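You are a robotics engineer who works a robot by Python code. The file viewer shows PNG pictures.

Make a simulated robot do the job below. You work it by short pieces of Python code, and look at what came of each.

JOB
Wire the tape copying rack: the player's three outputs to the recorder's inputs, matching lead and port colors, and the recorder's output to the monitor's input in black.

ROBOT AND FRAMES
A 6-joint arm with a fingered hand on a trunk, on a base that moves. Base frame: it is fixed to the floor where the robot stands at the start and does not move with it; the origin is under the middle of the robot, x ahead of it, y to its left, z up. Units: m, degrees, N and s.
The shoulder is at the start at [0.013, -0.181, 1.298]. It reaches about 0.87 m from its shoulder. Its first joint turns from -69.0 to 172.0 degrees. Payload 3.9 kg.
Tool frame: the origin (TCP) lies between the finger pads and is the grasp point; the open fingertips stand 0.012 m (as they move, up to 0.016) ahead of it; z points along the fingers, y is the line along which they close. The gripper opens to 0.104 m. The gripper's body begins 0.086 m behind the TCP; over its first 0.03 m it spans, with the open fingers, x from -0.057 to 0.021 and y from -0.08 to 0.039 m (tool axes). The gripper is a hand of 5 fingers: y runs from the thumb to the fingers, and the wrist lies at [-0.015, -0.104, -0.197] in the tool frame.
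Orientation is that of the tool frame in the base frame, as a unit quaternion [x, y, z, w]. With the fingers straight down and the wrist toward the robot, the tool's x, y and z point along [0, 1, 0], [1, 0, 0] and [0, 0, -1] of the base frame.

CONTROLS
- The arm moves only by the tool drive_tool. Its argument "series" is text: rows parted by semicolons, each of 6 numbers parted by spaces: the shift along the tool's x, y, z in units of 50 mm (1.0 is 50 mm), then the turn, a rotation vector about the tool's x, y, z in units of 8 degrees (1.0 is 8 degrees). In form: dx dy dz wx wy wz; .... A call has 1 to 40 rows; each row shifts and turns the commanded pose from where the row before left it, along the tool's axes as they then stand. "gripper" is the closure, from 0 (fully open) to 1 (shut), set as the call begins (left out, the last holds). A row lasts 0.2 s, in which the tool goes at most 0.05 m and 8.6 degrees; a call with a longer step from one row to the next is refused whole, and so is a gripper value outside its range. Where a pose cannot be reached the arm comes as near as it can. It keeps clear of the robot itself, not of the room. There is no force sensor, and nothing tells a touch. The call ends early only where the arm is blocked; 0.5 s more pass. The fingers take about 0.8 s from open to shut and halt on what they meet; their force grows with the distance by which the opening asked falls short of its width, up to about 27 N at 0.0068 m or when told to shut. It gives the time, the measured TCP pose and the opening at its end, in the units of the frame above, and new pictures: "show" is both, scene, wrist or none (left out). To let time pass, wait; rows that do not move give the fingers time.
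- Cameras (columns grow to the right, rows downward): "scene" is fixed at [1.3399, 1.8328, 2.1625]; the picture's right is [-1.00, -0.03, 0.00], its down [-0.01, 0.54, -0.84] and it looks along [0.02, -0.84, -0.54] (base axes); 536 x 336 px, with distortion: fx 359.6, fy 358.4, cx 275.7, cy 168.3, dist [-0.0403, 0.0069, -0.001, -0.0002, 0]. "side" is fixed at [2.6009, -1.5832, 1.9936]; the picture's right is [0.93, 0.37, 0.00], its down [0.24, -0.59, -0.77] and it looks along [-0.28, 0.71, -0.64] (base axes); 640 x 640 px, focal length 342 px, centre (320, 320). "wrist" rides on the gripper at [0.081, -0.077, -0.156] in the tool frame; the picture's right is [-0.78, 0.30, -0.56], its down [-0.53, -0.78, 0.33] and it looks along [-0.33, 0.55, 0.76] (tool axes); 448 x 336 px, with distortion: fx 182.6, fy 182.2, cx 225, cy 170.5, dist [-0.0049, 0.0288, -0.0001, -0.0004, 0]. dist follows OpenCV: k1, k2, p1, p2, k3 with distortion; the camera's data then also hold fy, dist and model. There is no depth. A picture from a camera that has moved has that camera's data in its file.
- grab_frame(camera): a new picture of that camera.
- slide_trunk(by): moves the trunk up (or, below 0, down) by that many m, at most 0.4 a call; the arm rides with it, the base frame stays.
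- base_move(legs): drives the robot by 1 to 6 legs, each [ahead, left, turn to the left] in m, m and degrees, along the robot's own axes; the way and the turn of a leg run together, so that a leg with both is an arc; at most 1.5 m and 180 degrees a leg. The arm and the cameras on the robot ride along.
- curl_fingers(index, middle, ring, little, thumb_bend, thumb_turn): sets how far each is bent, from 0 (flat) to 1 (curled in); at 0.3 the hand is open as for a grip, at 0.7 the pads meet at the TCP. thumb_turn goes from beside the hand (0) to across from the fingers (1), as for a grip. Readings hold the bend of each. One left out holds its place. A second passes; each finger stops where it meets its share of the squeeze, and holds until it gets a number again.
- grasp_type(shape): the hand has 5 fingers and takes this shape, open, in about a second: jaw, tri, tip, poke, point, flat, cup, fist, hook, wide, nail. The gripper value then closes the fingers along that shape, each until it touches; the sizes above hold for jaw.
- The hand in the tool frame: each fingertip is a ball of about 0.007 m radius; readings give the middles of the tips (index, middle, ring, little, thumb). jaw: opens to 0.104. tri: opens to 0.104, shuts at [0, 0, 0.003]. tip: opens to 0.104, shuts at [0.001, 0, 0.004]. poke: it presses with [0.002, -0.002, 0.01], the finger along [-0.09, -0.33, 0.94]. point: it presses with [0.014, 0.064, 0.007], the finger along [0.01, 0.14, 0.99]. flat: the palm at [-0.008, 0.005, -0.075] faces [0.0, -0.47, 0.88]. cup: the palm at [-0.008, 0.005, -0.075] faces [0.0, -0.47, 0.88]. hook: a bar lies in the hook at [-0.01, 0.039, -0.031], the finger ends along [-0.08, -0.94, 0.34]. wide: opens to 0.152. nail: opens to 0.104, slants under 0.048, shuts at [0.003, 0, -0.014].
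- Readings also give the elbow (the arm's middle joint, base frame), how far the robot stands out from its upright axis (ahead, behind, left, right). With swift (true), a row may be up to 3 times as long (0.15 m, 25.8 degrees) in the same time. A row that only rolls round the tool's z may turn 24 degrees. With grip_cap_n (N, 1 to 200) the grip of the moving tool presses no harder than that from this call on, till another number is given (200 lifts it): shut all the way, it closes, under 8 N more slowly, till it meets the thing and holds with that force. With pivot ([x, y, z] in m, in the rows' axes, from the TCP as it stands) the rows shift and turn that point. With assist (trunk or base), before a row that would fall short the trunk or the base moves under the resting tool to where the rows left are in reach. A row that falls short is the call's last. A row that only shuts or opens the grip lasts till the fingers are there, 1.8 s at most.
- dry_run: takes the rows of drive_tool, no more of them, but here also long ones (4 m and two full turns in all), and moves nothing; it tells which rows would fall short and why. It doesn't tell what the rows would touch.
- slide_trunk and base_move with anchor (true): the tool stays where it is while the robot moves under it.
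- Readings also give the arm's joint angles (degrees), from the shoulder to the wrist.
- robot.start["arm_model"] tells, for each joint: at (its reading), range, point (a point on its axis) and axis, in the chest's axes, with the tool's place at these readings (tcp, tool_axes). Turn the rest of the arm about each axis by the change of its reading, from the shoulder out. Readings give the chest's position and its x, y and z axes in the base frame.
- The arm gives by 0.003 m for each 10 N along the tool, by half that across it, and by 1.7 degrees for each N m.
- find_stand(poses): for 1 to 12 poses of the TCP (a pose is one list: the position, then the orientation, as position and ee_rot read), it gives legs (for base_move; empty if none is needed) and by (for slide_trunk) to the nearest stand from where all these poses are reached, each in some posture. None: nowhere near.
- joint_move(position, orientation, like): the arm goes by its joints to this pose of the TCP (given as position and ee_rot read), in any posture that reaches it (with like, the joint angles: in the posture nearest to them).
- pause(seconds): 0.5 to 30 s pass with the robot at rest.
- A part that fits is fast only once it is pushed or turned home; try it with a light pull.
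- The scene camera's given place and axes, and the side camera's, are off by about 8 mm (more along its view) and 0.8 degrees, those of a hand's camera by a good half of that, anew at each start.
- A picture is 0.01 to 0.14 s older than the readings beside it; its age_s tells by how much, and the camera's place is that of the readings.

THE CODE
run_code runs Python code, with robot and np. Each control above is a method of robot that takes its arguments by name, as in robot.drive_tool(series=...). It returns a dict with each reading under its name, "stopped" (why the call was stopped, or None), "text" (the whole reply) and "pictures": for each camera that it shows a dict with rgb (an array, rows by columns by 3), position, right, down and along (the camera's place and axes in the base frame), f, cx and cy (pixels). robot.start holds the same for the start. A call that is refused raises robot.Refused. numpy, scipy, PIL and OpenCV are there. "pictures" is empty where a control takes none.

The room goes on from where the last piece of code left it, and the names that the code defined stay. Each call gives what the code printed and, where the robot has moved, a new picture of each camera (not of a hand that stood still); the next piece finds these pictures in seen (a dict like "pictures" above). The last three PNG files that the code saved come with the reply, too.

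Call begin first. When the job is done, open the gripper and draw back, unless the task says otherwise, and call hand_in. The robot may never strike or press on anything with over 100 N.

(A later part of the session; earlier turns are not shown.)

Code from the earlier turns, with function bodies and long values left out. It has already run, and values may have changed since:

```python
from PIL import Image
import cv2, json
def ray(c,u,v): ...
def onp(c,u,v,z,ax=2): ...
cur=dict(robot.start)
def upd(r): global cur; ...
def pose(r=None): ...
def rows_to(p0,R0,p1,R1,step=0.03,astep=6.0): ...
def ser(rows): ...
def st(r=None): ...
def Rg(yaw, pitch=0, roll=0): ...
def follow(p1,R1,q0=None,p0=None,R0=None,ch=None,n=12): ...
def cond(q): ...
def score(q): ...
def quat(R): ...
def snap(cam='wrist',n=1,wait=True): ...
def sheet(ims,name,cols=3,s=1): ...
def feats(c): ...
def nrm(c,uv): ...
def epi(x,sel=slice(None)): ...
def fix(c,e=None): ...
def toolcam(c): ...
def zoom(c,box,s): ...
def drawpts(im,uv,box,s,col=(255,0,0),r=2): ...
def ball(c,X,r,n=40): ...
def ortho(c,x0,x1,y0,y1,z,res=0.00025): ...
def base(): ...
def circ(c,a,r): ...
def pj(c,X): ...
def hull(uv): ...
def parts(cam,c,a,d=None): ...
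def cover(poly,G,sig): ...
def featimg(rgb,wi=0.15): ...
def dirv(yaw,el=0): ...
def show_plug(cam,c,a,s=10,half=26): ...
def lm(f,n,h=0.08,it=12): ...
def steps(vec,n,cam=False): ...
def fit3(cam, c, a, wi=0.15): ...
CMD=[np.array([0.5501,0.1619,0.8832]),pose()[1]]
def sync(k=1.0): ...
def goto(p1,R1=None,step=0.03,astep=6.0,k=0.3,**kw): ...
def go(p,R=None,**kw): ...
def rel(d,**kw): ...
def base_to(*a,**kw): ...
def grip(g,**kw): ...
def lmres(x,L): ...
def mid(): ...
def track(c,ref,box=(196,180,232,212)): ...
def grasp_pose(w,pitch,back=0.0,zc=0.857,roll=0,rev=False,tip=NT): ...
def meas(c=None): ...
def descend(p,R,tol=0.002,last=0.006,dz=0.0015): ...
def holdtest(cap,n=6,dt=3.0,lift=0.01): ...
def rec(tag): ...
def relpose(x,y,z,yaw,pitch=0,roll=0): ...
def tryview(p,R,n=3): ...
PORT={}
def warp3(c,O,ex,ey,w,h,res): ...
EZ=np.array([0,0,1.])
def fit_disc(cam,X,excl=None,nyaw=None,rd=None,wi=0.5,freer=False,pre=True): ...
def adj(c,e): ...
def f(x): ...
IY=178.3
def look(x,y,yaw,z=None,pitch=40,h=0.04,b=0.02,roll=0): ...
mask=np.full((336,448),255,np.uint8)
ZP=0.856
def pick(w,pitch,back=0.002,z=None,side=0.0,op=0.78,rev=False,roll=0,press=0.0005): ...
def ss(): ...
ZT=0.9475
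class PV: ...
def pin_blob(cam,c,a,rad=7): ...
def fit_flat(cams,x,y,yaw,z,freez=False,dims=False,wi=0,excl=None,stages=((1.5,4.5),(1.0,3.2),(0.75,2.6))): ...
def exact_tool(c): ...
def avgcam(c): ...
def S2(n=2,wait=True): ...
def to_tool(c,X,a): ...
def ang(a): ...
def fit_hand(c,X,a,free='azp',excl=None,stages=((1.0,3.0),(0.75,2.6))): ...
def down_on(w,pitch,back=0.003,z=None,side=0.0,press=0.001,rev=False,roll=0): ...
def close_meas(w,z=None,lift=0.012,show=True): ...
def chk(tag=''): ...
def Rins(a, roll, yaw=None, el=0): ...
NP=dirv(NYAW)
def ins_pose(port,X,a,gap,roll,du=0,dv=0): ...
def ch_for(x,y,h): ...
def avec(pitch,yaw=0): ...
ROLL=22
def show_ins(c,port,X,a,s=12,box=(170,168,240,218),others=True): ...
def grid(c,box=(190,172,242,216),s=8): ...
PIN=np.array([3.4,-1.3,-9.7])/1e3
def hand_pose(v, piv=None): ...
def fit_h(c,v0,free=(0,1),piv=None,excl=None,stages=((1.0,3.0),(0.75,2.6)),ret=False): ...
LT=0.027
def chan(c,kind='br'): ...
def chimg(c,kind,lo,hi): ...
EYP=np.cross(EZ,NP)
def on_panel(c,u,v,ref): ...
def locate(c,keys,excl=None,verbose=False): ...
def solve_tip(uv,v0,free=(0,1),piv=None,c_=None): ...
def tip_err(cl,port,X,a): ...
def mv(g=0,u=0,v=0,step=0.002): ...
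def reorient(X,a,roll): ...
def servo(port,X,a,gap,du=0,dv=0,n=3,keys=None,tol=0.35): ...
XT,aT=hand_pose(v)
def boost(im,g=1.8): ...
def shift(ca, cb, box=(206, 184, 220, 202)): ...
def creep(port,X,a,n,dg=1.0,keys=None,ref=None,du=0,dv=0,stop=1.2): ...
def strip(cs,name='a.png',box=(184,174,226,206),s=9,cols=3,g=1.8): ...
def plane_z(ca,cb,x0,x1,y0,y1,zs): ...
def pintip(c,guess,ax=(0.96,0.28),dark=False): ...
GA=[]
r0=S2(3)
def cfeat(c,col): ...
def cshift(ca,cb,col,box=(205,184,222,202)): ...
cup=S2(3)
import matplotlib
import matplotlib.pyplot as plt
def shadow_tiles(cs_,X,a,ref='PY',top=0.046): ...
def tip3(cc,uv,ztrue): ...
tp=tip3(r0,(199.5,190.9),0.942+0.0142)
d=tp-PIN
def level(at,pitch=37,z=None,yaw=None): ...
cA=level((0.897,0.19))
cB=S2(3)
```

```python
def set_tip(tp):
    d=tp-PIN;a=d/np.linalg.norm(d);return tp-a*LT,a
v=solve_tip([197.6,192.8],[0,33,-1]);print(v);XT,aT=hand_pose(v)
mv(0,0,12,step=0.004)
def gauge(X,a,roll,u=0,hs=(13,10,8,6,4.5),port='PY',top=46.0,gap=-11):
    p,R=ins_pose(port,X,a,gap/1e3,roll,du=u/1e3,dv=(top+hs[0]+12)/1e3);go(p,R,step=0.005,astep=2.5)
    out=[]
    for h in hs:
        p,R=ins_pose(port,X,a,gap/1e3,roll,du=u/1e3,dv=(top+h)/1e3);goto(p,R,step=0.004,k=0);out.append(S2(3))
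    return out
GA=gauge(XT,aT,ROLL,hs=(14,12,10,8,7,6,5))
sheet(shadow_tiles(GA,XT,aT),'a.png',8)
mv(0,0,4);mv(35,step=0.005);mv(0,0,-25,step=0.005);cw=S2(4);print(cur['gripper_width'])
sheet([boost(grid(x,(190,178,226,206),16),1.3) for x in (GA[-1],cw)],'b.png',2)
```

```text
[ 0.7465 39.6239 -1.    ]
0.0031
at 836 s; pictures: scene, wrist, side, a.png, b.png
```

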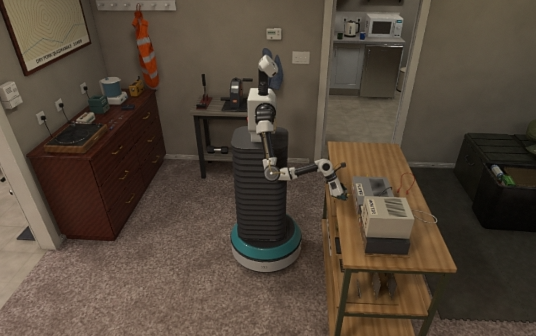

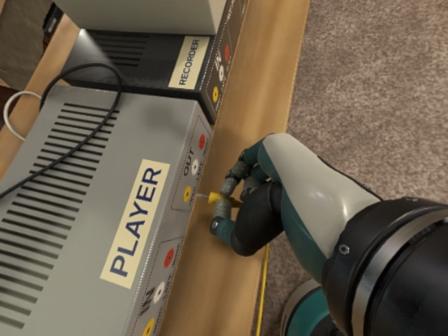

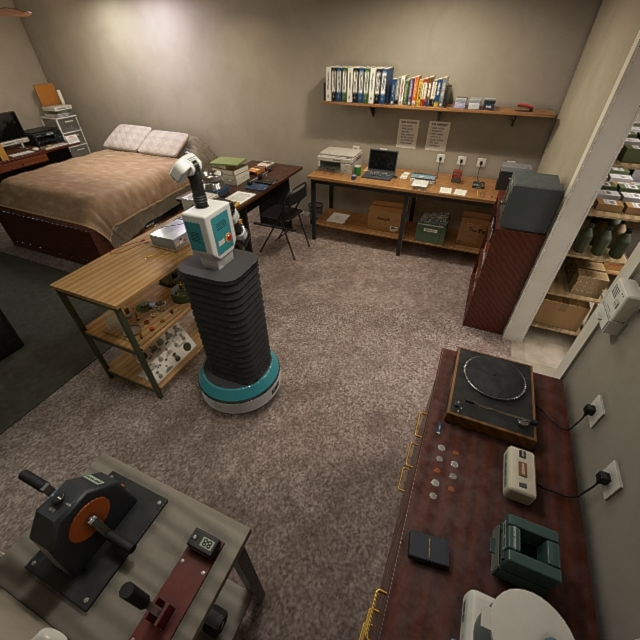

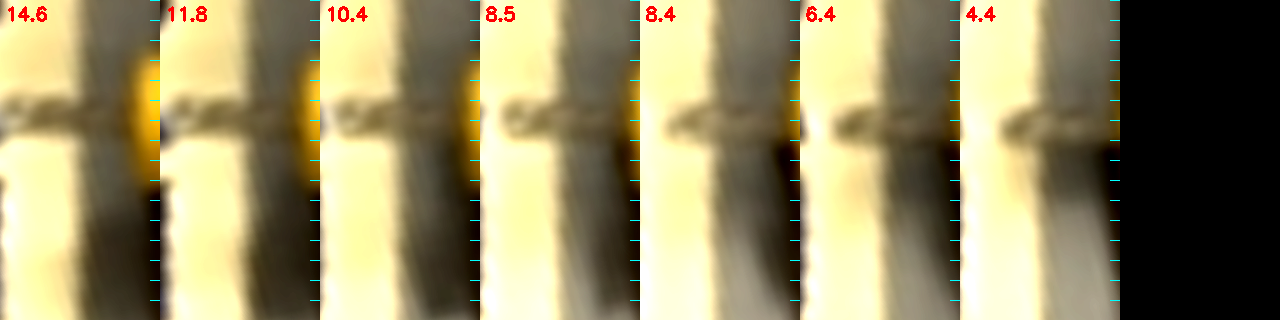

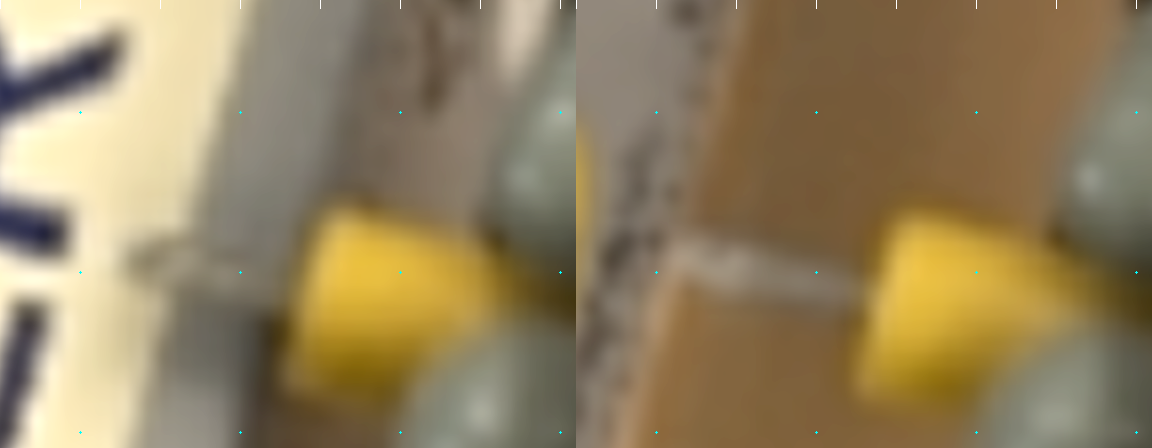

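```python
grip(1.0,grip_cap_n=5);print(cur['gripper_width'])
R=Rg(IY,36,0)
go(np.array([0.985,0.10,0.89])-R@PIN,R,step=0.008,astep=3);print(cur['gripper_width'])
go(np.array([0.98,-0.03,0.88])-R@PIN,R,step=0.008);print(cur['gripper_width'])
R=Rg(190,32,0)
go(np.array([0.90,-0.07,0.875])-R@PIN,R,step=0.008);print(cur['gripper_width'])
descend(np.array([0.90,-0.07,0.8575])-R@PIN,R,last=0.006,tol=0.0015);grip(0.76);rel([0,0,0.03])
go([0.93,-0.12,1.05],Rg(215,15,0));c=S2(2)
Image.fromarray(ortho(c,0.6,1.1,-0.45,0.1,ZP,0.0007)).save('a.png')
```

```text
0.0031
0.003
!! pose error [0.0025 0.0576 0.0046] chest axes: [[-0.9998, 0.0075, -0.0179], [-0.0075, -1.0, 0.0018], [-0.0179, 0.002, 0.9998]]
0.003
!! pose error [0.08   0.0964 0.0094] chest axes: [[-0.9998, 0.0075, -0.0179], [-0.0075, -1.0, 0.0019], [-0.0179, 0.0021, 0.9998]]
0.003
!! pose error [0.0799 0.0963 0.0209] chest axes: [[-0.9998, 0.0075, -0.0179], [-0.0075, -1.0, 0.0019], [-0.0179, 0.0021, 0.9998]]
contact, err 0.0207 above goal 0.0267
!! pose error [ 0.0799  0.0963 -0.0071] chest axes: [[-0.9998, 0.0075, -0.0179], [-0.0075, -1.0, 0.0019], [-0.0179, 0.0021, 0.9998]]
!! pose error [ 0.0474  0.1472 -0.1735] chest axes: [[-0.9998, 0.0075, -0.0179], [-0.0075, -1.0, 0.0019], [-0.0179, 0.0021, 0.9998]]
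at 845 s; pictures: scene, wrist, side, a.png
```

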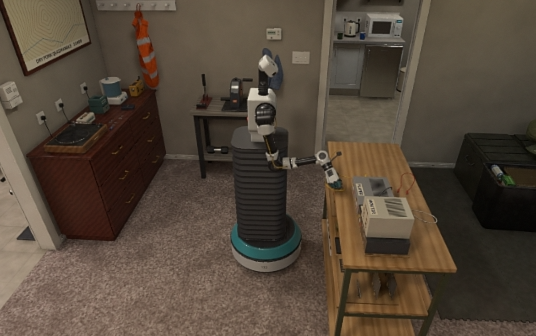

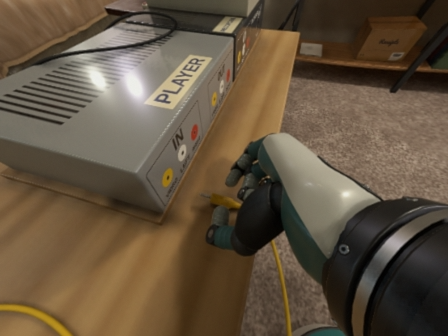

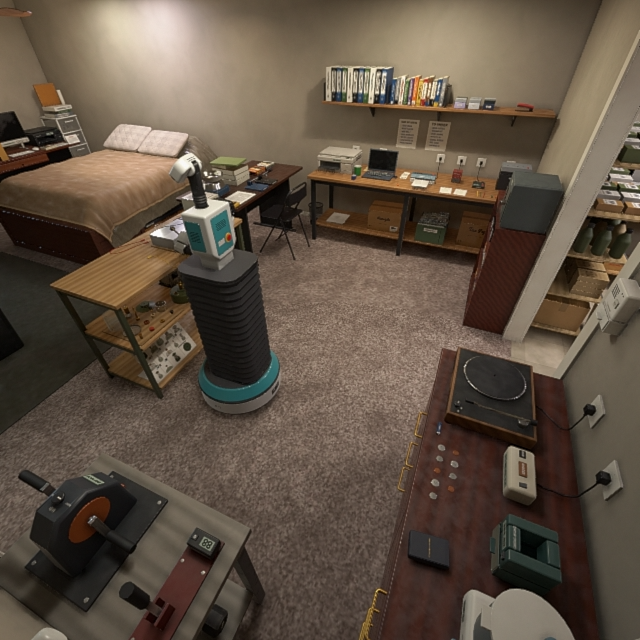

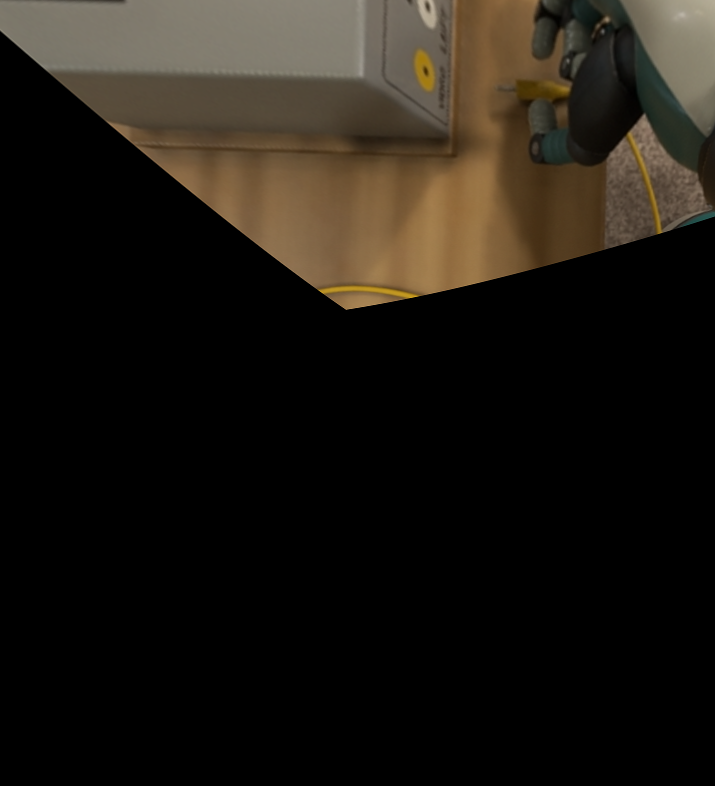

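```python
sync();st()
d=robot.dry_run(series=ser(rows_to(*pose(),pose()[0]+[0,-0.05,0],pose()[1])));print(d['text'][:600])
_goto0=goto
def goto(p1,R1=None,step=0.03,astep=6.0,k=0.3,maxerr=0.012,**kw):
    p0,R0=CMD
    if R1 is None:R1=R0
    p1=np.array(p1,float);rows=rows_to(p0,R0,p1,R1,step,astep)
    if len(rows)>2:
        d=robot.dry_run(series=ser(rows_to(p0,R0,p1,R1,0.03,6)[:40]))
        if 'short' in d['text'] and 'none' not in d['text'].lower() and 'no row' not in d['text'].lower(): raise Exception('dry run: '+d['text'])
    for i in range(0,len(rows),40):
        r=upd(robot.drive_tool(series=ser(rows[i:i+40]),**kw))
        if r.get('stopped') or 'short' in r['text']:
            sync();raise Exception('stopped: '+r['text'])
    CMD[0]=p1;CMD[1]=R1
    e=pose()[0]-p1
    if np.linalg.norm(e)>maxerr: sync();raise Exception('pose error %s %s'%(e.round(4),r['text']))
    if np.linalg.norm(e)>0.005: print('!! pose error',e.round(4))
    if k: sync(k)
    return r
print(robot.dry_run(series='0 0 -0.2 0 0 0')['text'])
```

```text
t 844.9 p [0.9774 0.0271 0.8764] x [-0.81   0.017  0.586] z [-0.586  0.018 -0.81 ] w 0.0246 q [6.8, -4.6, 0.0, 97.1, -44.5, -72.0, 104.6]
would fall short: row 1, 2 (row 1: the arm would meet the robot's body; short by 0.025 m and 0.0 degrees; another posture of the arm reaches the last pose; with assist the robot looks for a place from which the rows are in reach)
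fingertips at the last pose, as now bent (base frame): [[0.983, -0.002, 0.887], [1.011, -0.027, 0.909], [1.029, -0.031, 0.906], [1.042, -0.032, 0.905], [0.982, -0.042, 0.89]]
would fall short: row 1 (row 1: the arm would meet the robot's body; short by 0.01 m and 0.0 degrees; another posture of the arm reaches the last pose; with assist the robot looks for a place from which the rows are in reach)
fingertips at the last pose, as now bent (base frame): [[0.989, 0.047, 0.895], [1.017, 0.023, 0.916], [1.035, 0.019, 0.914], [1.047, 0.018, 0.913], [0.988, 0.007, 0.897]]
at 845 s; pictures: scene, wrist, side
```

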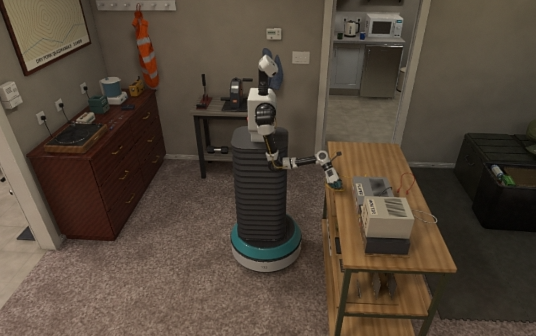

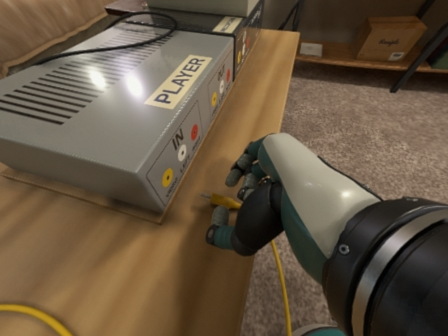

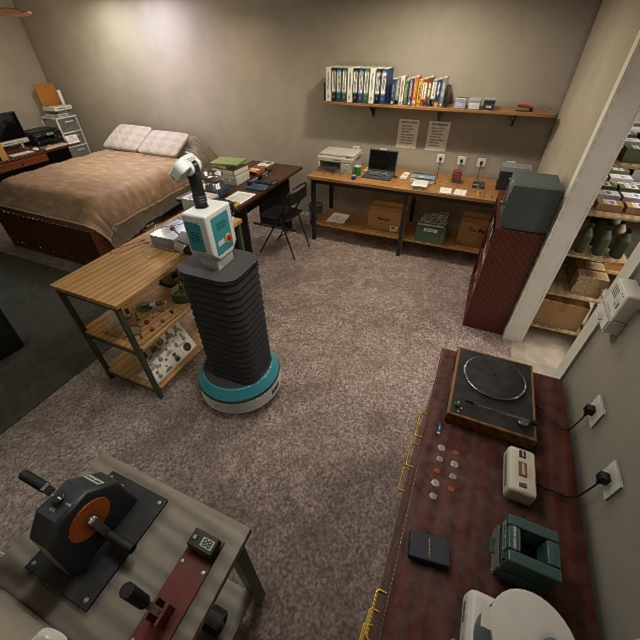

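```python
base_to(1.48,-0.38,anchor=True);st()
print(robot.dry_run(series='0 0 -0.2 0 0 0')['text'][:200])
```

```text
base [1.4799, -0.3788, 179.3] tcp [0.9784, 0.0282, 0.8758]
t 848.0 p [0.9781 0.0282 0.8757] x [-0.81   0.019  0.586] z [-0.586  0.019 -0.81 ] w 0.0246 q [8.0, 10.9, 0.0, 94.5, -29.7, -71.8, 106.7]
every row is in reach
fingertips at the last pose, as now bent (base frame): [[0.99, 0.047, 0.895], [1.018, 0.022, 0.916], [1.036, 0.019, 0.914], [1.049, 0.017, 0.913], [0.989, 0.007, 0.897]]
at 848 s; pictures: scene, wrist, side
```

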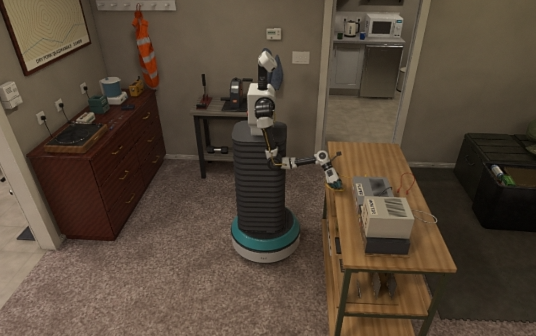

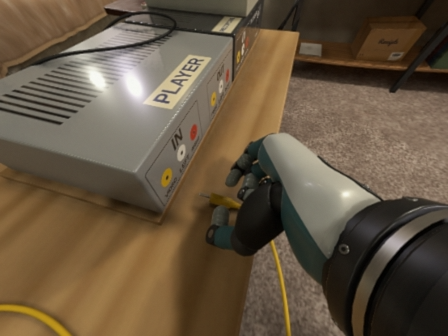

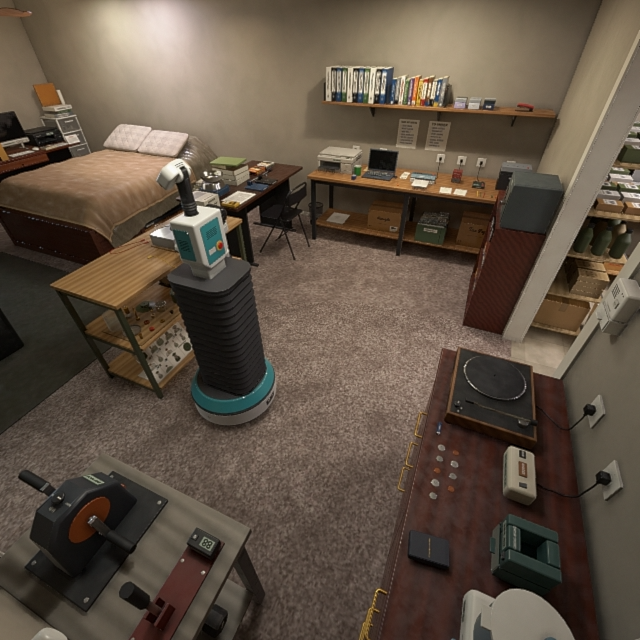

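```python
def prep(op=0.76):
    if cur['shape'] not in('nail','fingers'): upd(robot.grasp_type(shape='nail'))
    grip(op,grip_cap_n=5);upd(robot.curl_fingers(middle=1.0,ring=1.0,little=1.0))
rel([0,0,0.015]);prep()
c=avgcam(look(0.975,0.036,178,pitch=28,h=0.025,b=0.03));w=fit_flat([c],0.975,0.036,178,ZP);print(w[:3]);im0=show_plug(c,np.r_[w[:2]/1e3,ZP],dirv(w[2]),9,24)
c0,h=down_on(w,28,back=0.003,side=0.0005,press=0.003)
sheet([im0,zoom(c0,(195,174,243,222),9)[:432,:432]],'b.png',2)
```

```text
[973.6027  36.8463 181.171 ]
down, err 0.0033
pitch 28 tip z above axis 0.003
at 857 s; pictures: scene, wrist, side, b.png
```

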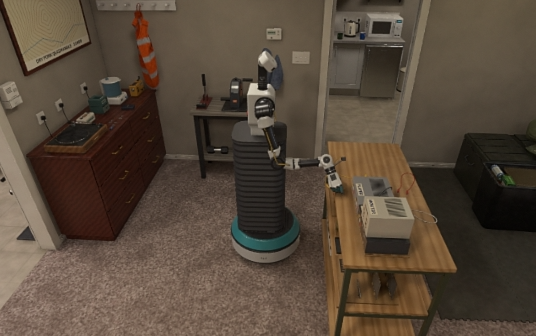

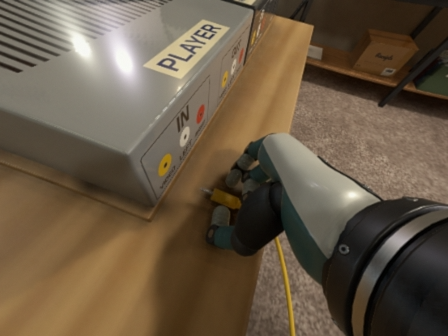

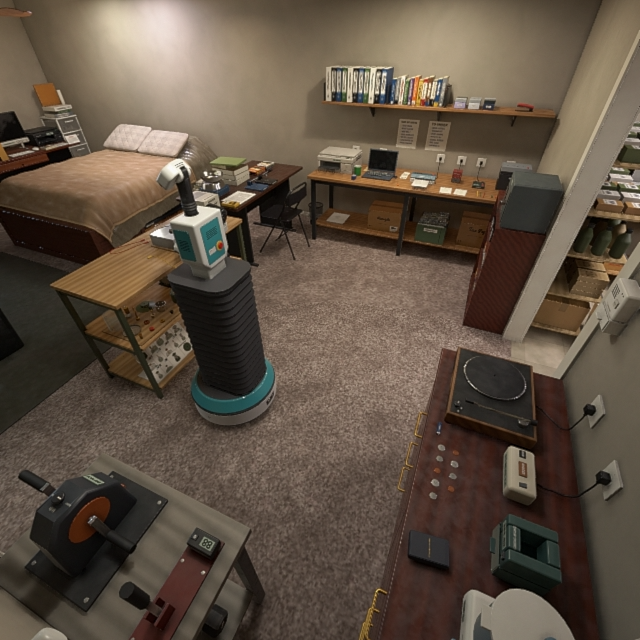

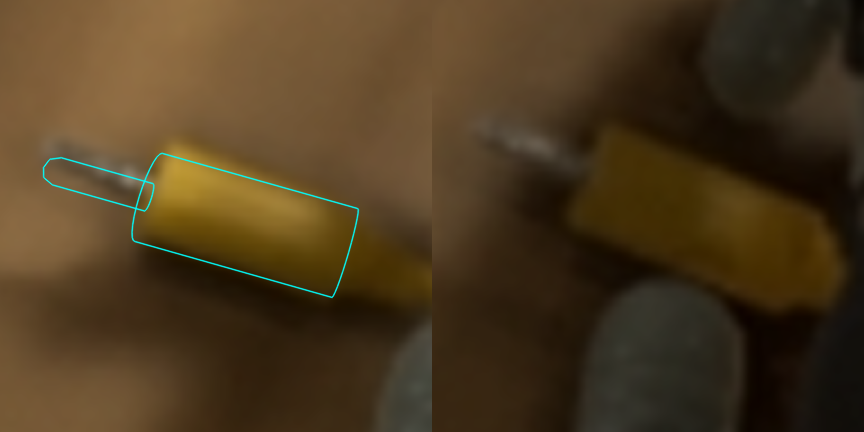

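```python
def from_px(c,front,rear,z=None):
    z=z or ZP;A=onp(c,*front,z);B=onp(c,*rear,z);d=A-B;M=(A+B)/2
    print('len',round(np.linalg.norm(d)*1e3,1));return np.array([M[0]*1e3,M[1]*1e3,np.degrees(np.arctan2(d[1],d[0]))%360])
w=from_px(c0,(195+(587-432)/9,174+173/9),(195+(800-432)/9,174+262/9));print(w)
rel([0,0,0.008]);c0,h=down_on(w,28,back=0.003,side=0.0005,press=0.002)
grip(1.0,grip_cap_n=5);upd(robot.pause(seconds=1));c1=S2(3);print(cur['gripper_width'])
rel([0,0,0.012]);upd(robot.pause(seconds=1));c2=S2(3);print(cur['gripper_width'],cur['fingertips'][0],cur['fingertips'][4])
sheet([boost(grid(x,(190,172,242,216),8),1.5) for x in (c0,c1,c2)],'b.png',3)
```

```text
len 26.4
[973.2826  37.5425 176.5533]
down, err 0.0021
pitch 28 tip z above axis 0.0028
0.0072
0.0072 [0.0039, 0.0097, -0.0131] [0.0025, -0.0138, -0.0147]
at 867 s; pictures: scene, wrist, side, b.png
```

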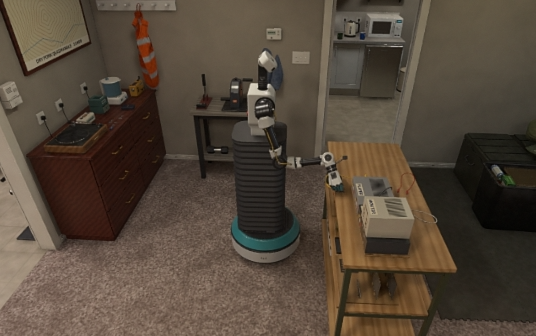

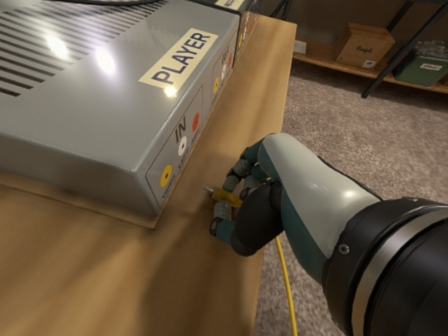

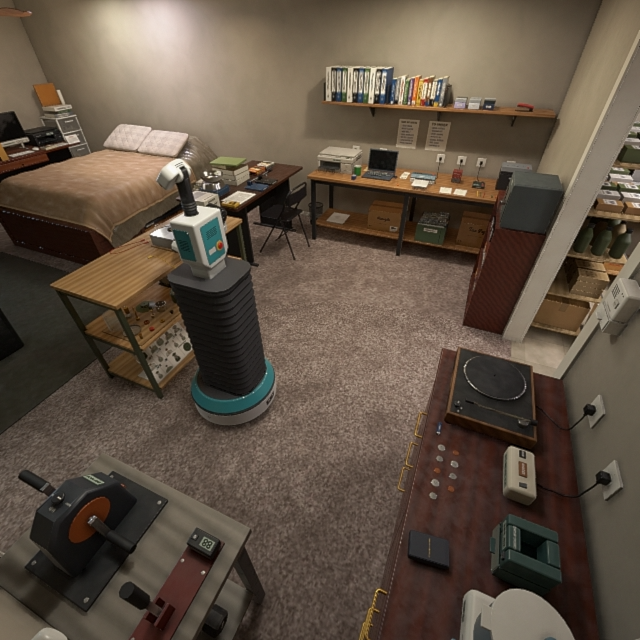

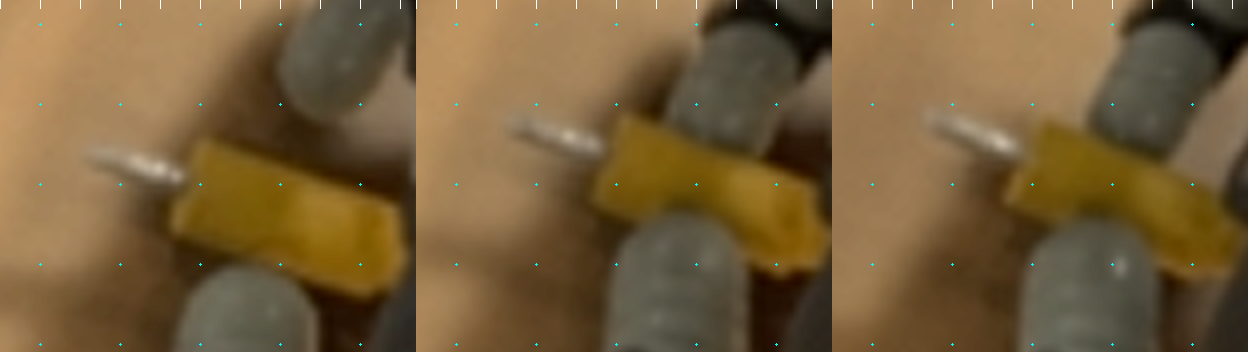

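```python
def on_tool_z(uv,z):
    oo,d=ray(toolcam(c),*uv);return oo+d*(z-oo[2])/d[2]
Cc=on_tool_z((226.3,195.3),-0.0115);print(Cc*1e3)
def model_from(tip_uv,cen,pitch):
    # tip on its pixel ray, at the given pitch from the centre
    oo,d=ray(toolcam(c),*tip_uv)
    f=lambda s:ang(((oo+d*s)-cen)/np.linalg.norm((oo+d*s)-cen))[0]-pitch
    from scipy.optimize import brentq
    tp=oo+d*brentq(f,0.15,0.23);a=(tp-cen)/np.linalg.norm(tp-cen);print('len',np.linalg.norm(tp-cen)*1e3,ang(a));return tp-a*LT,a
XT,aT=model_from((201.8,186.7),Cc,26)
rel([0.01,0,0.05],step=0.008);base_to(1.47,-0.29)
T=[];chk()
p,R=ins_pose('PY',XT,aT,0.03,ROLL,dv=0.03);go(p,R,step=0.006,astep=2.5);cw0=chk()
p,R=ins_pose('PY',XT,aT,0.02,ROLL,dv=0.07);go(p,R,step=0.006,astep=2.5)
GA=gauge(XT,aT,ROLL,hs=(14,12,10,8,7,6,5),gap=-10)
def shadow_tiles(cs_,X,a,ref='PY',top=0.046):
    tl=[]
    for cc in cs_:
        p,R=exact_tool(cc);tp=p+R@(X+a*LT);h=(tp[2]-PORT[ref][2]-top)*1e3
        O=np.r_[tp[:2],PORT[ref][2]+top]-NP*0.003-EYP*0.006
        im=warp3(cc,O,NP,EYP,0.018,0.032,0.0001)[:320,:180].astype(float)
        m=np.median(im,0,keepdims=True);im=np.clip(128+(im/np.maximum(m,5)-1)*400,0,255).astype(np.uint8).copy()
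        cv2.putText(im,'%.1f'%h,(5,20),0,0.6,(255,0,0),2)
        for k in range(0,320,20): cv2.line(im,(172,k),(180,k),(0,255,255),1)
        tl.append(im)
    return tl
sheet(shadow_tiles(GA,XT,aT),'a.png',7)
sheet([boost(grid(x,(190,172,242,216),8),1.3) for x in (cw0,GA[0],GA[-1])],'b.png',3)
```

```text
[  1.2995   3.1419 -11.5   ]
len 27.158762935816345 (np.float64(26.0), np.float64(-0.14))
base [1.4651, -0.2883, 179.7] tcp [0.969, 0.1287, 0.9038]
 871.4 0.0072
 874.2 0.0072
at 886 s; pictures: scene, wrist, side, a.png, b.png
```

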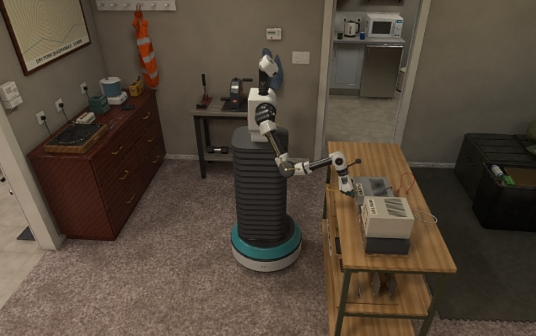

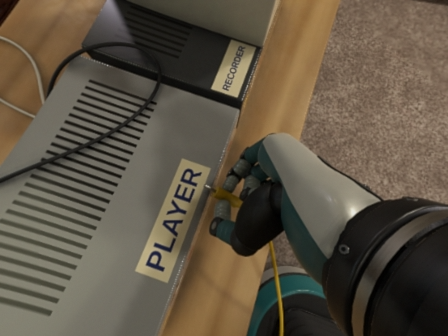

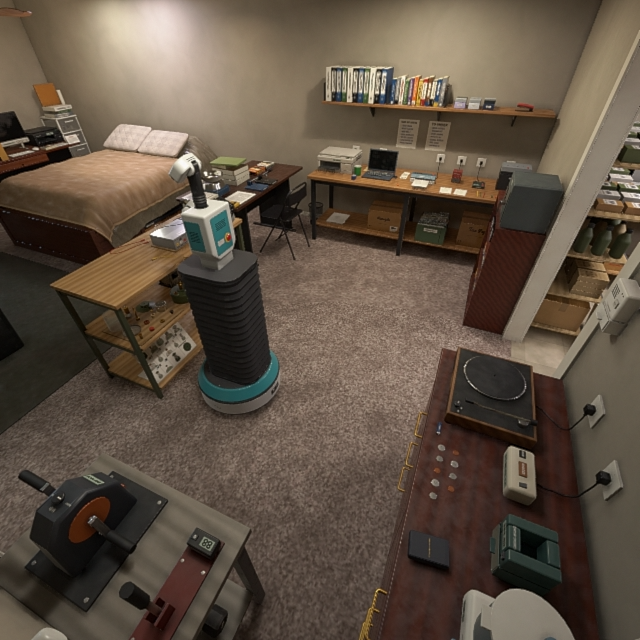

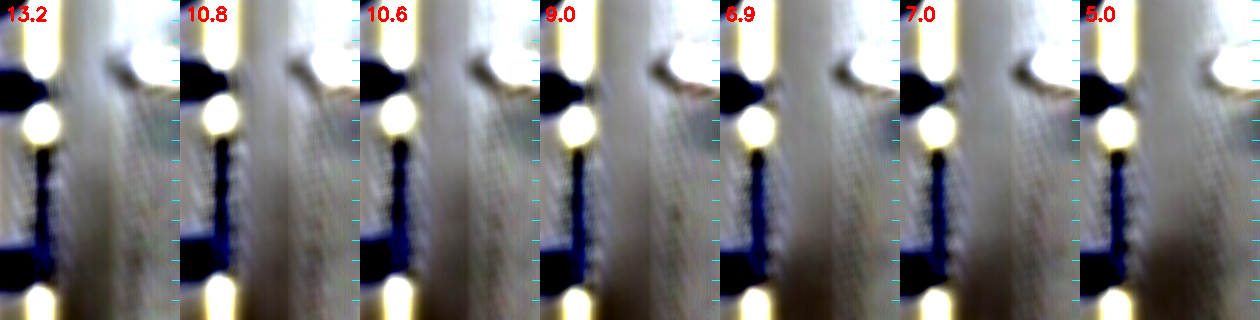

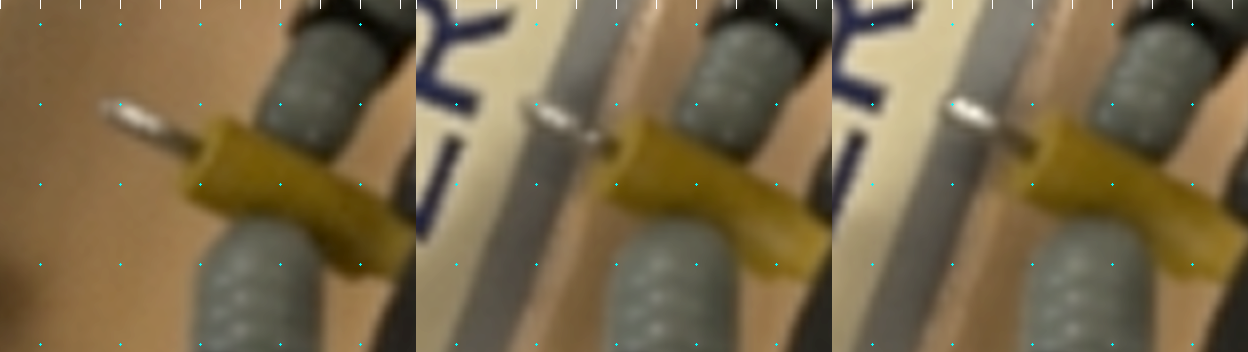

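```python
tp=tip3(GA[-1],(202.6,184.7),0.942+0.0200);print(tp*1e3)
Cc=on_tool_z((227.2,196.6),-0.0115);print(Cc*1e3);d=tp-Cc;print(np.linalg.norm(d),ang(d/np.linalg.norm(d)))
aT=d/np.linalg.norm(d);XT=tp-aT*LT
mv(0,0,12,step=0.004)
R=Rins(aT,ROLL);print(follow(ins_pose('PY',XT,aT,0.0,ROLL)[0],R))
GA=gauge(XT,aT,ROLL,hs=(12,10,8,7,6,5),gap=-10)
sheet(shadow_tiles(GA,XT,aT),'a.png',7)
sheet([boost(grid(x,(190,172,242,216),8),1.3) for x in (GA[0],GA[3],GA[-1])],'b.png',3)
```

```text
[ 30.3089  -1.7404 -13.2516]
[ -0.1877   2.3942 -11.5   ]
0.0308253320095111 (np.float64(-3.29), np.float64(-7.71))
(array([  45.4066,   21.6935,    0.    ,   53.804 ,   -0.4894, -103.7757,
         80.2556]), np.float64(10.781080696347658))
at 899 s; pictures: scene, wrist, side, a.png, b.png
```

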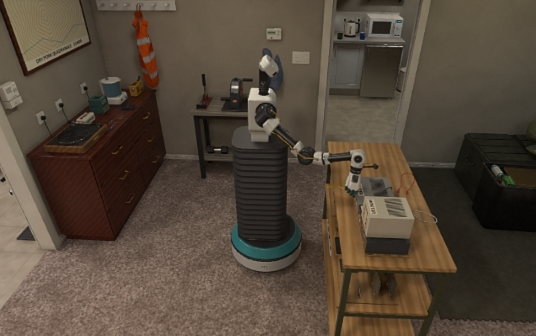

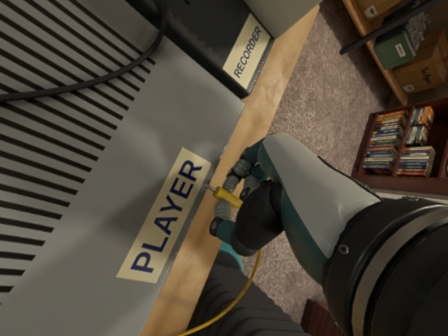

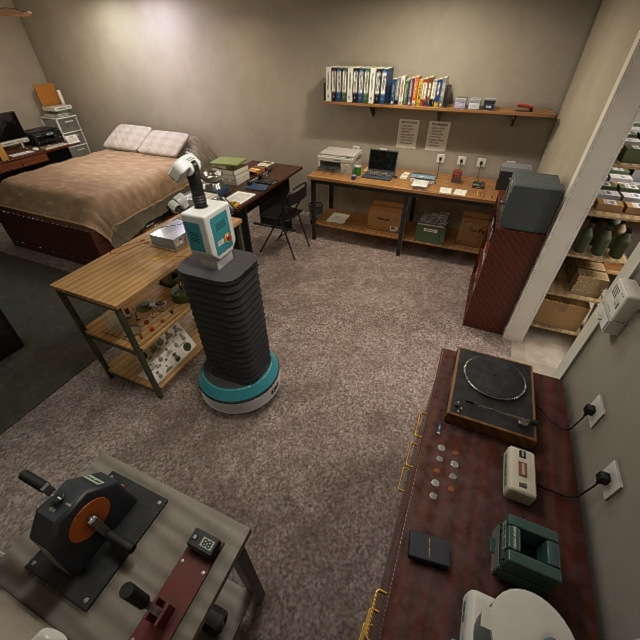

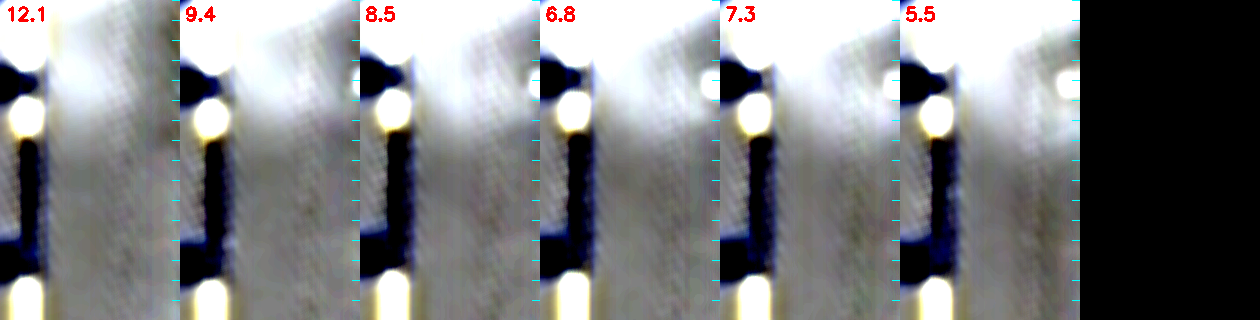

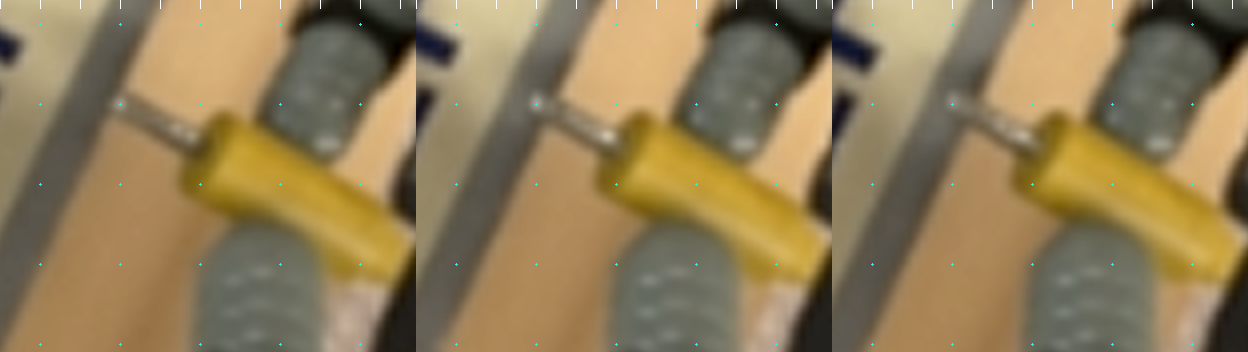

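```python
print(cur['gripper_width'])
R=Rg(IY,15,0);mv(0,0,8,step=0.004);mv(45,step=0.006)
go(np.array([0.985,0.14,0.92])-R@PIN,R,step=0.008,astep=3);print(cur['gripper_width'])
base_to(1.42,-0.47,anchor=False) if False else None
base_to(1.465,-0.49);print(cur['gripper_width'])
R=Rg(188,15,0)
go(np.array([0.92,-0.07,0.885])-R@PIN,R,step=0.008,astep=3);base_to(1.40,-0.49);print(cur['gripper_width'])
go(np.array([0.86,-0.075,0.872])-R@PIN,R,step=0.008)
descend(np.array([0.86,-0.075,0.855])-R@PIN,R,last=0.008,tol=0.0015);grip(0.8);grip(0.74);rel([0,0,0.03])
go([0.90,-0.12,1.05],Rg(225,10,0));c=S2(2)
Image.fromarray(ortho(c,0.6,1.1,-0.45,0.1,ZP,0.0007)).save('a.png')
```

```text
0.0072
Traceback (most recent call last):
  File "code86", line 3, in <module>
    R=Rg(IY,15,0);mv(0,0,8,step=0.004);mv(45,step=0.006)
                                       ~~^^^^^^^^^^^^^^^
  File "code69", line 6, in mv
    def mv(g=0,u=0,v=0,step=0.002): return rel((NP*g+EYP*u+EZ*v)/1e3,step=step)
                                           ~~~^^^^^^^^^^^^^^^^^^^^^^^^^^^^^^^^^
  File "code20", line 25, in rel
    kw.setdefault('k',0);kw.setdefault('step',0.005);return goto(CMD[0]+np.array(d),**kw)
                                                            ~~~~^^^^^^^^^^^^^^^^^^^^^^^^^
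  File "code80", line 11, in goto
    if 'short' in d['text'] and 'none' not in d['text'].lower() and 'no row' not in d['text'].lower(): raise Exception('dry run: '+d['text'])
                                                                                                       ^^^^^^^^^^^^^^^^^^^^^^^^^^^^^^^^^^^^^^
Exception: dry run: would fall short: row 2 (row 2: joint 5 at its end (1 is at the shoulder); short by 0.016 m and 0.0 degrees; another posture of the arm reaches the last pose; with assist the robot looks for a place from which the rows are in reach)
fingertips at the last pose, as now bent (base frame): [[0.988, 0.183, 0.953], [0.996, 0.185, 0.997], [1.012, 0.183, 1.008], [1.023, 0.183, 1.014], [0.985, 0.162, 0.964]]
at 900 s; pictures: scene, wrist, side
```

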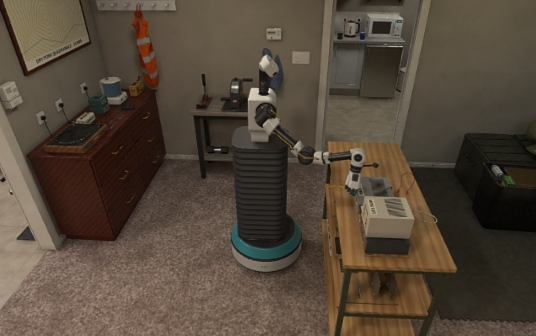

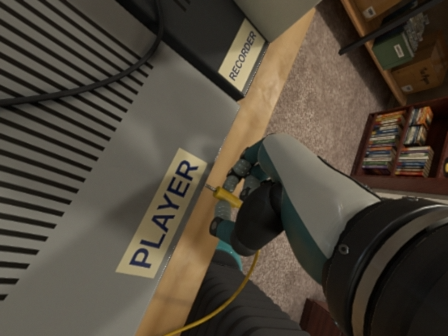

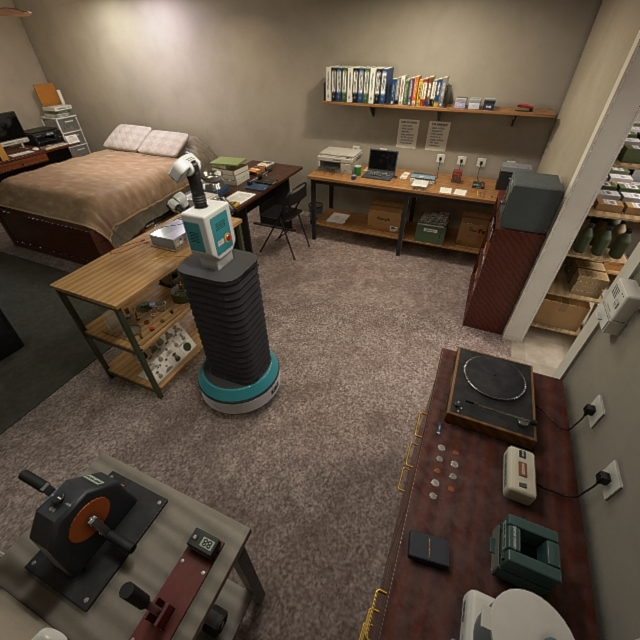

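```python
R=Rg(IY,18,8)
go(np.array([0.96,0.175,0.965])-R@PIN,R,step=0.006,astep=2.5);print(cur['gripper_width'])
R=Rg(IY,20,0)
go(np.array([0.985,0.16,0.92])-R@PIN,R,step=0.008,astep=3);print(cur['gripper_width'])
base_to(1.465,-0.52);print(cur['gripper_width'])
R=Rg(190,18,0)
go(np.array([0.93,-0.08,0.885])-R@PIN,R,step=0.008,astep=3);base_to(1.40,-0.50);print(cur['gripper_width'])
go(np.array([0.86,-0.075,0.872])-R@PIN,R,step=0.008)
descend(np.array([0.86,-0.075,0.854])-R@PIN,R,last=0.008,tol=0.0015);grip(0.8);grip(0.74);rel([0,0,0.03])
go([0.90,-0.12,1.03],Rg(220,15,0));c=S2(2)
Image.fromarray(ortho(c,0.6,1.1,-0.45,0.1,ZP,0.0007)).save('a.png')
```

```text
0.0072
0.0072
base [1.4735, -0.5188, 179.5] tcp [0.9839, -0.0686, 0.9107]
0.0072
base [1.3975, -0.5001, 179.4] tcp [0.8568, -0.0609, 0.874]
0.0072
down, err 0.0003
at 924 s; pictures: scene, wrist, side, a.png
```

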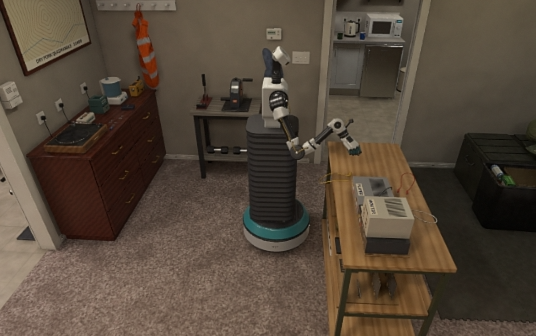

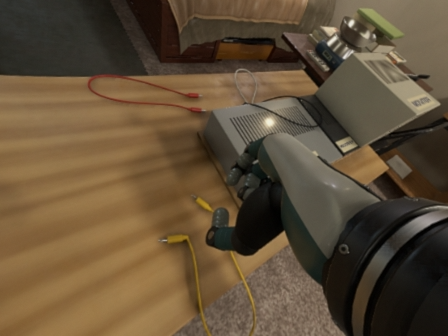

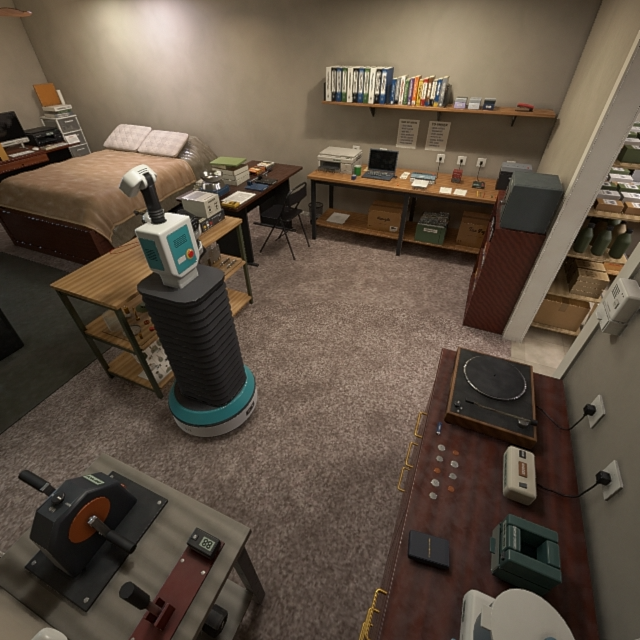

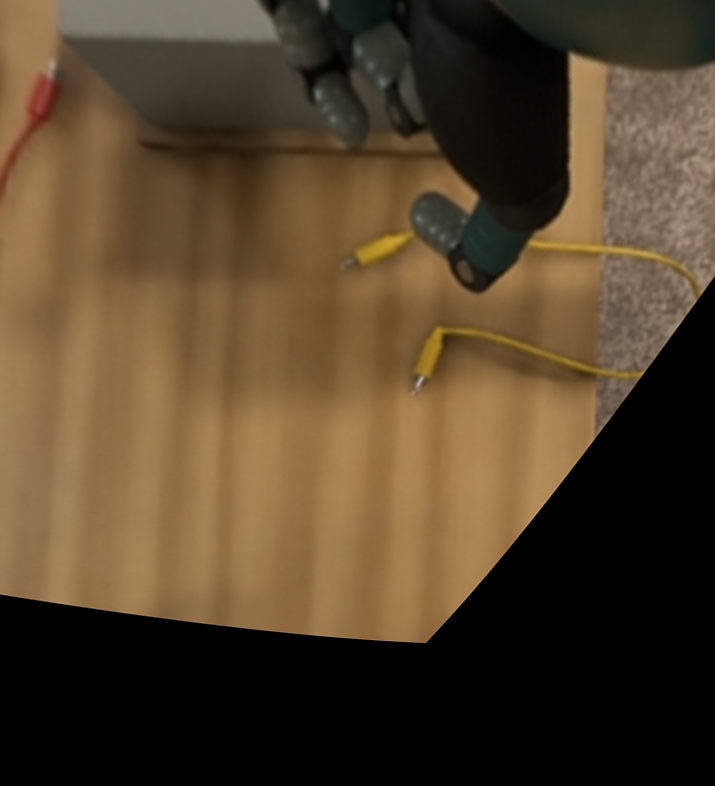

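```python
class PVc(PV):
    def __init__(s,cam,c,a,pad=3.5,excl=None,wi=0.15):
        PV.__init__(s,cam,c,a,pad,excl)
        f=cam['rgb'][s.G[:,1].astype(int),s.G[:,0].astype(int)].astype(float)+8;sm=f.sum(1,keepdims=True)
        s.F=np.c_[f/sm*3,0.12*np.log(sm)];s.w=np.ones((len(f),1))
def fit2(cam,x,y,yaw,z=None,excl=None):
    # chroma fit, started with the pin on its bright blob
    z=z or ZP;v=np.array([x*1e3,y*1e3,yaw]);un=lambda u:(np.r_[u[:2]/1e3,z],dirv(u[2]))
    for sig,pad in ((1.6,4.5),(1.0,3.2),(0.8,2.6)):
        pv=PVc(cam,*un(v),pad,excl=mask if excl is None else excl);v0=v.copy()
        v=v0+lm(lambda w:pv.res(*un(v0+w),sig=sig),3)
    return v
def ortho_plug(c,w,z=None,res=0.000125,ws=()):
    z=z or ZP;a=dirv(w[2]);l=np.cross(EZ,a);O=np.r_[w[:2]/1e3,z]
    im=boost(warp3(c,O,-a,-l,0.07,0.04,res)[:320,:560],1.25).copy()
    for k,ww in enumerate((w,)+tuple(ws)):
        aa=dirv(ww[2]);ll=np.cross(EZ,aa);OO=np.r_[ww[:2]/1e3,z]
        pts=[OO+aa*s+ll*t for s,t in((.013,.0058),(-.013,.0058),(-.013,-.0058),(.013,-.0058),(.013,0),(.027,0),(.013,0))]
        uv=np.array([[(p-O)@-a/res+280,160-(p-O)@-l/res] for p in pts]);cv2.polylines(im,[np.round(uv*16).astype(np.int32)],True,((0,255,255),(255,0,255))[k],1,cv2.LINE_AA,4)
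    return im
def survey(x,y,yaw,z=None,pitch=30,h=0.025,b=0.035):
    z=z or ZP;look(x,y,yaw,z=z,pitch=pitch,h=h,b=b);c=S2(3,False)
    w1=fit2(c,x,y,yaw,z);w2=fit_flat([c],w1[0]/1e3,w1[1]/1e3,w1[2],z)[:3];print('chroma',w1,'shade',w2)
    return c,w1,w2
prep()
c,w1,w2=survey(0.863,-0.073,203);imA=ortho_plug(c,w1,ws=(w2,));w=w1
c0,h=down_on(w,30,back=0.005,side=0.0005,press=0.0008)
sheet([imA,boost(grid(c0,(190,176,246,208),10),1.4)],'b.png',2)
```

```text
chroma [862.0698 -75.1759 202.5709] shade [861.045  -74.8343 205.6435]
down, err 0.0005
pitch 30 tip z above axis 0.0025
at 934 s; pictures: scene, wrist, side, b.png
```

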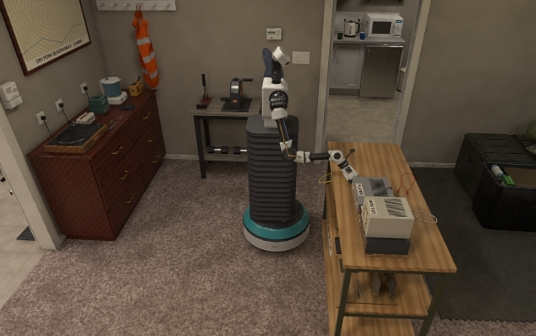

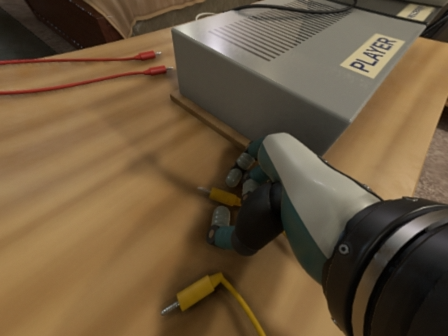

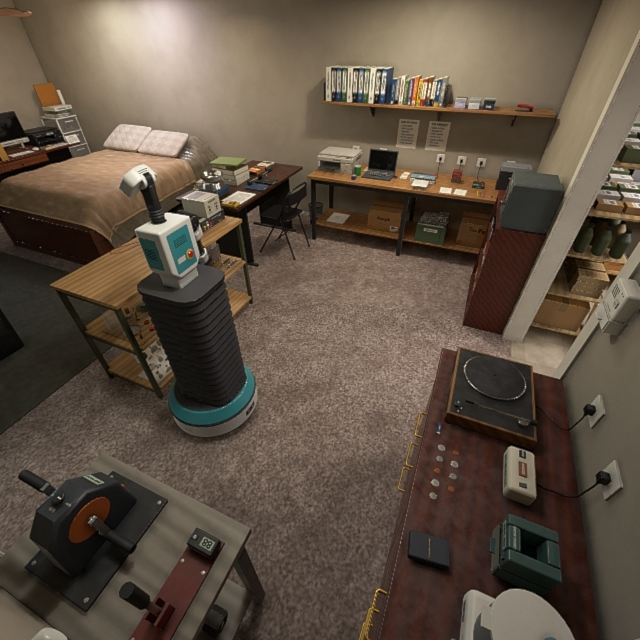

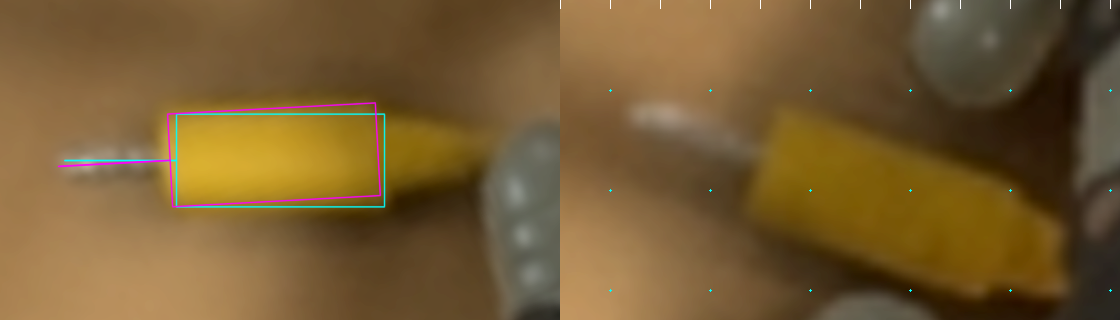

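```python
L=[c0]
for dz in (0.002,0.002,0.003,0.008):
    rel([0,0,dz]);L.append(S2(2))
print(cur['bend'])
for x in L: print(fit2(x,w[0]/1e3,w[1]/1e3,w[2]))
sheet([ortho_plug(x,w) for x in L],'b.png',2,0.9)
```

```text
[0.71, 1.0, 1.0, 1.0, 0.5, 1.0]
[863.6448 -74.4584 201.0733]
[862.7414 -73.5349 203.5451]
[865.4628 -79.2952 205.8717]
[865.376  -80.1252 205.0166]
[865.5141 -80.7456 203.7073]
at 938 s; pictures: scene, wrist, side, b.png
```

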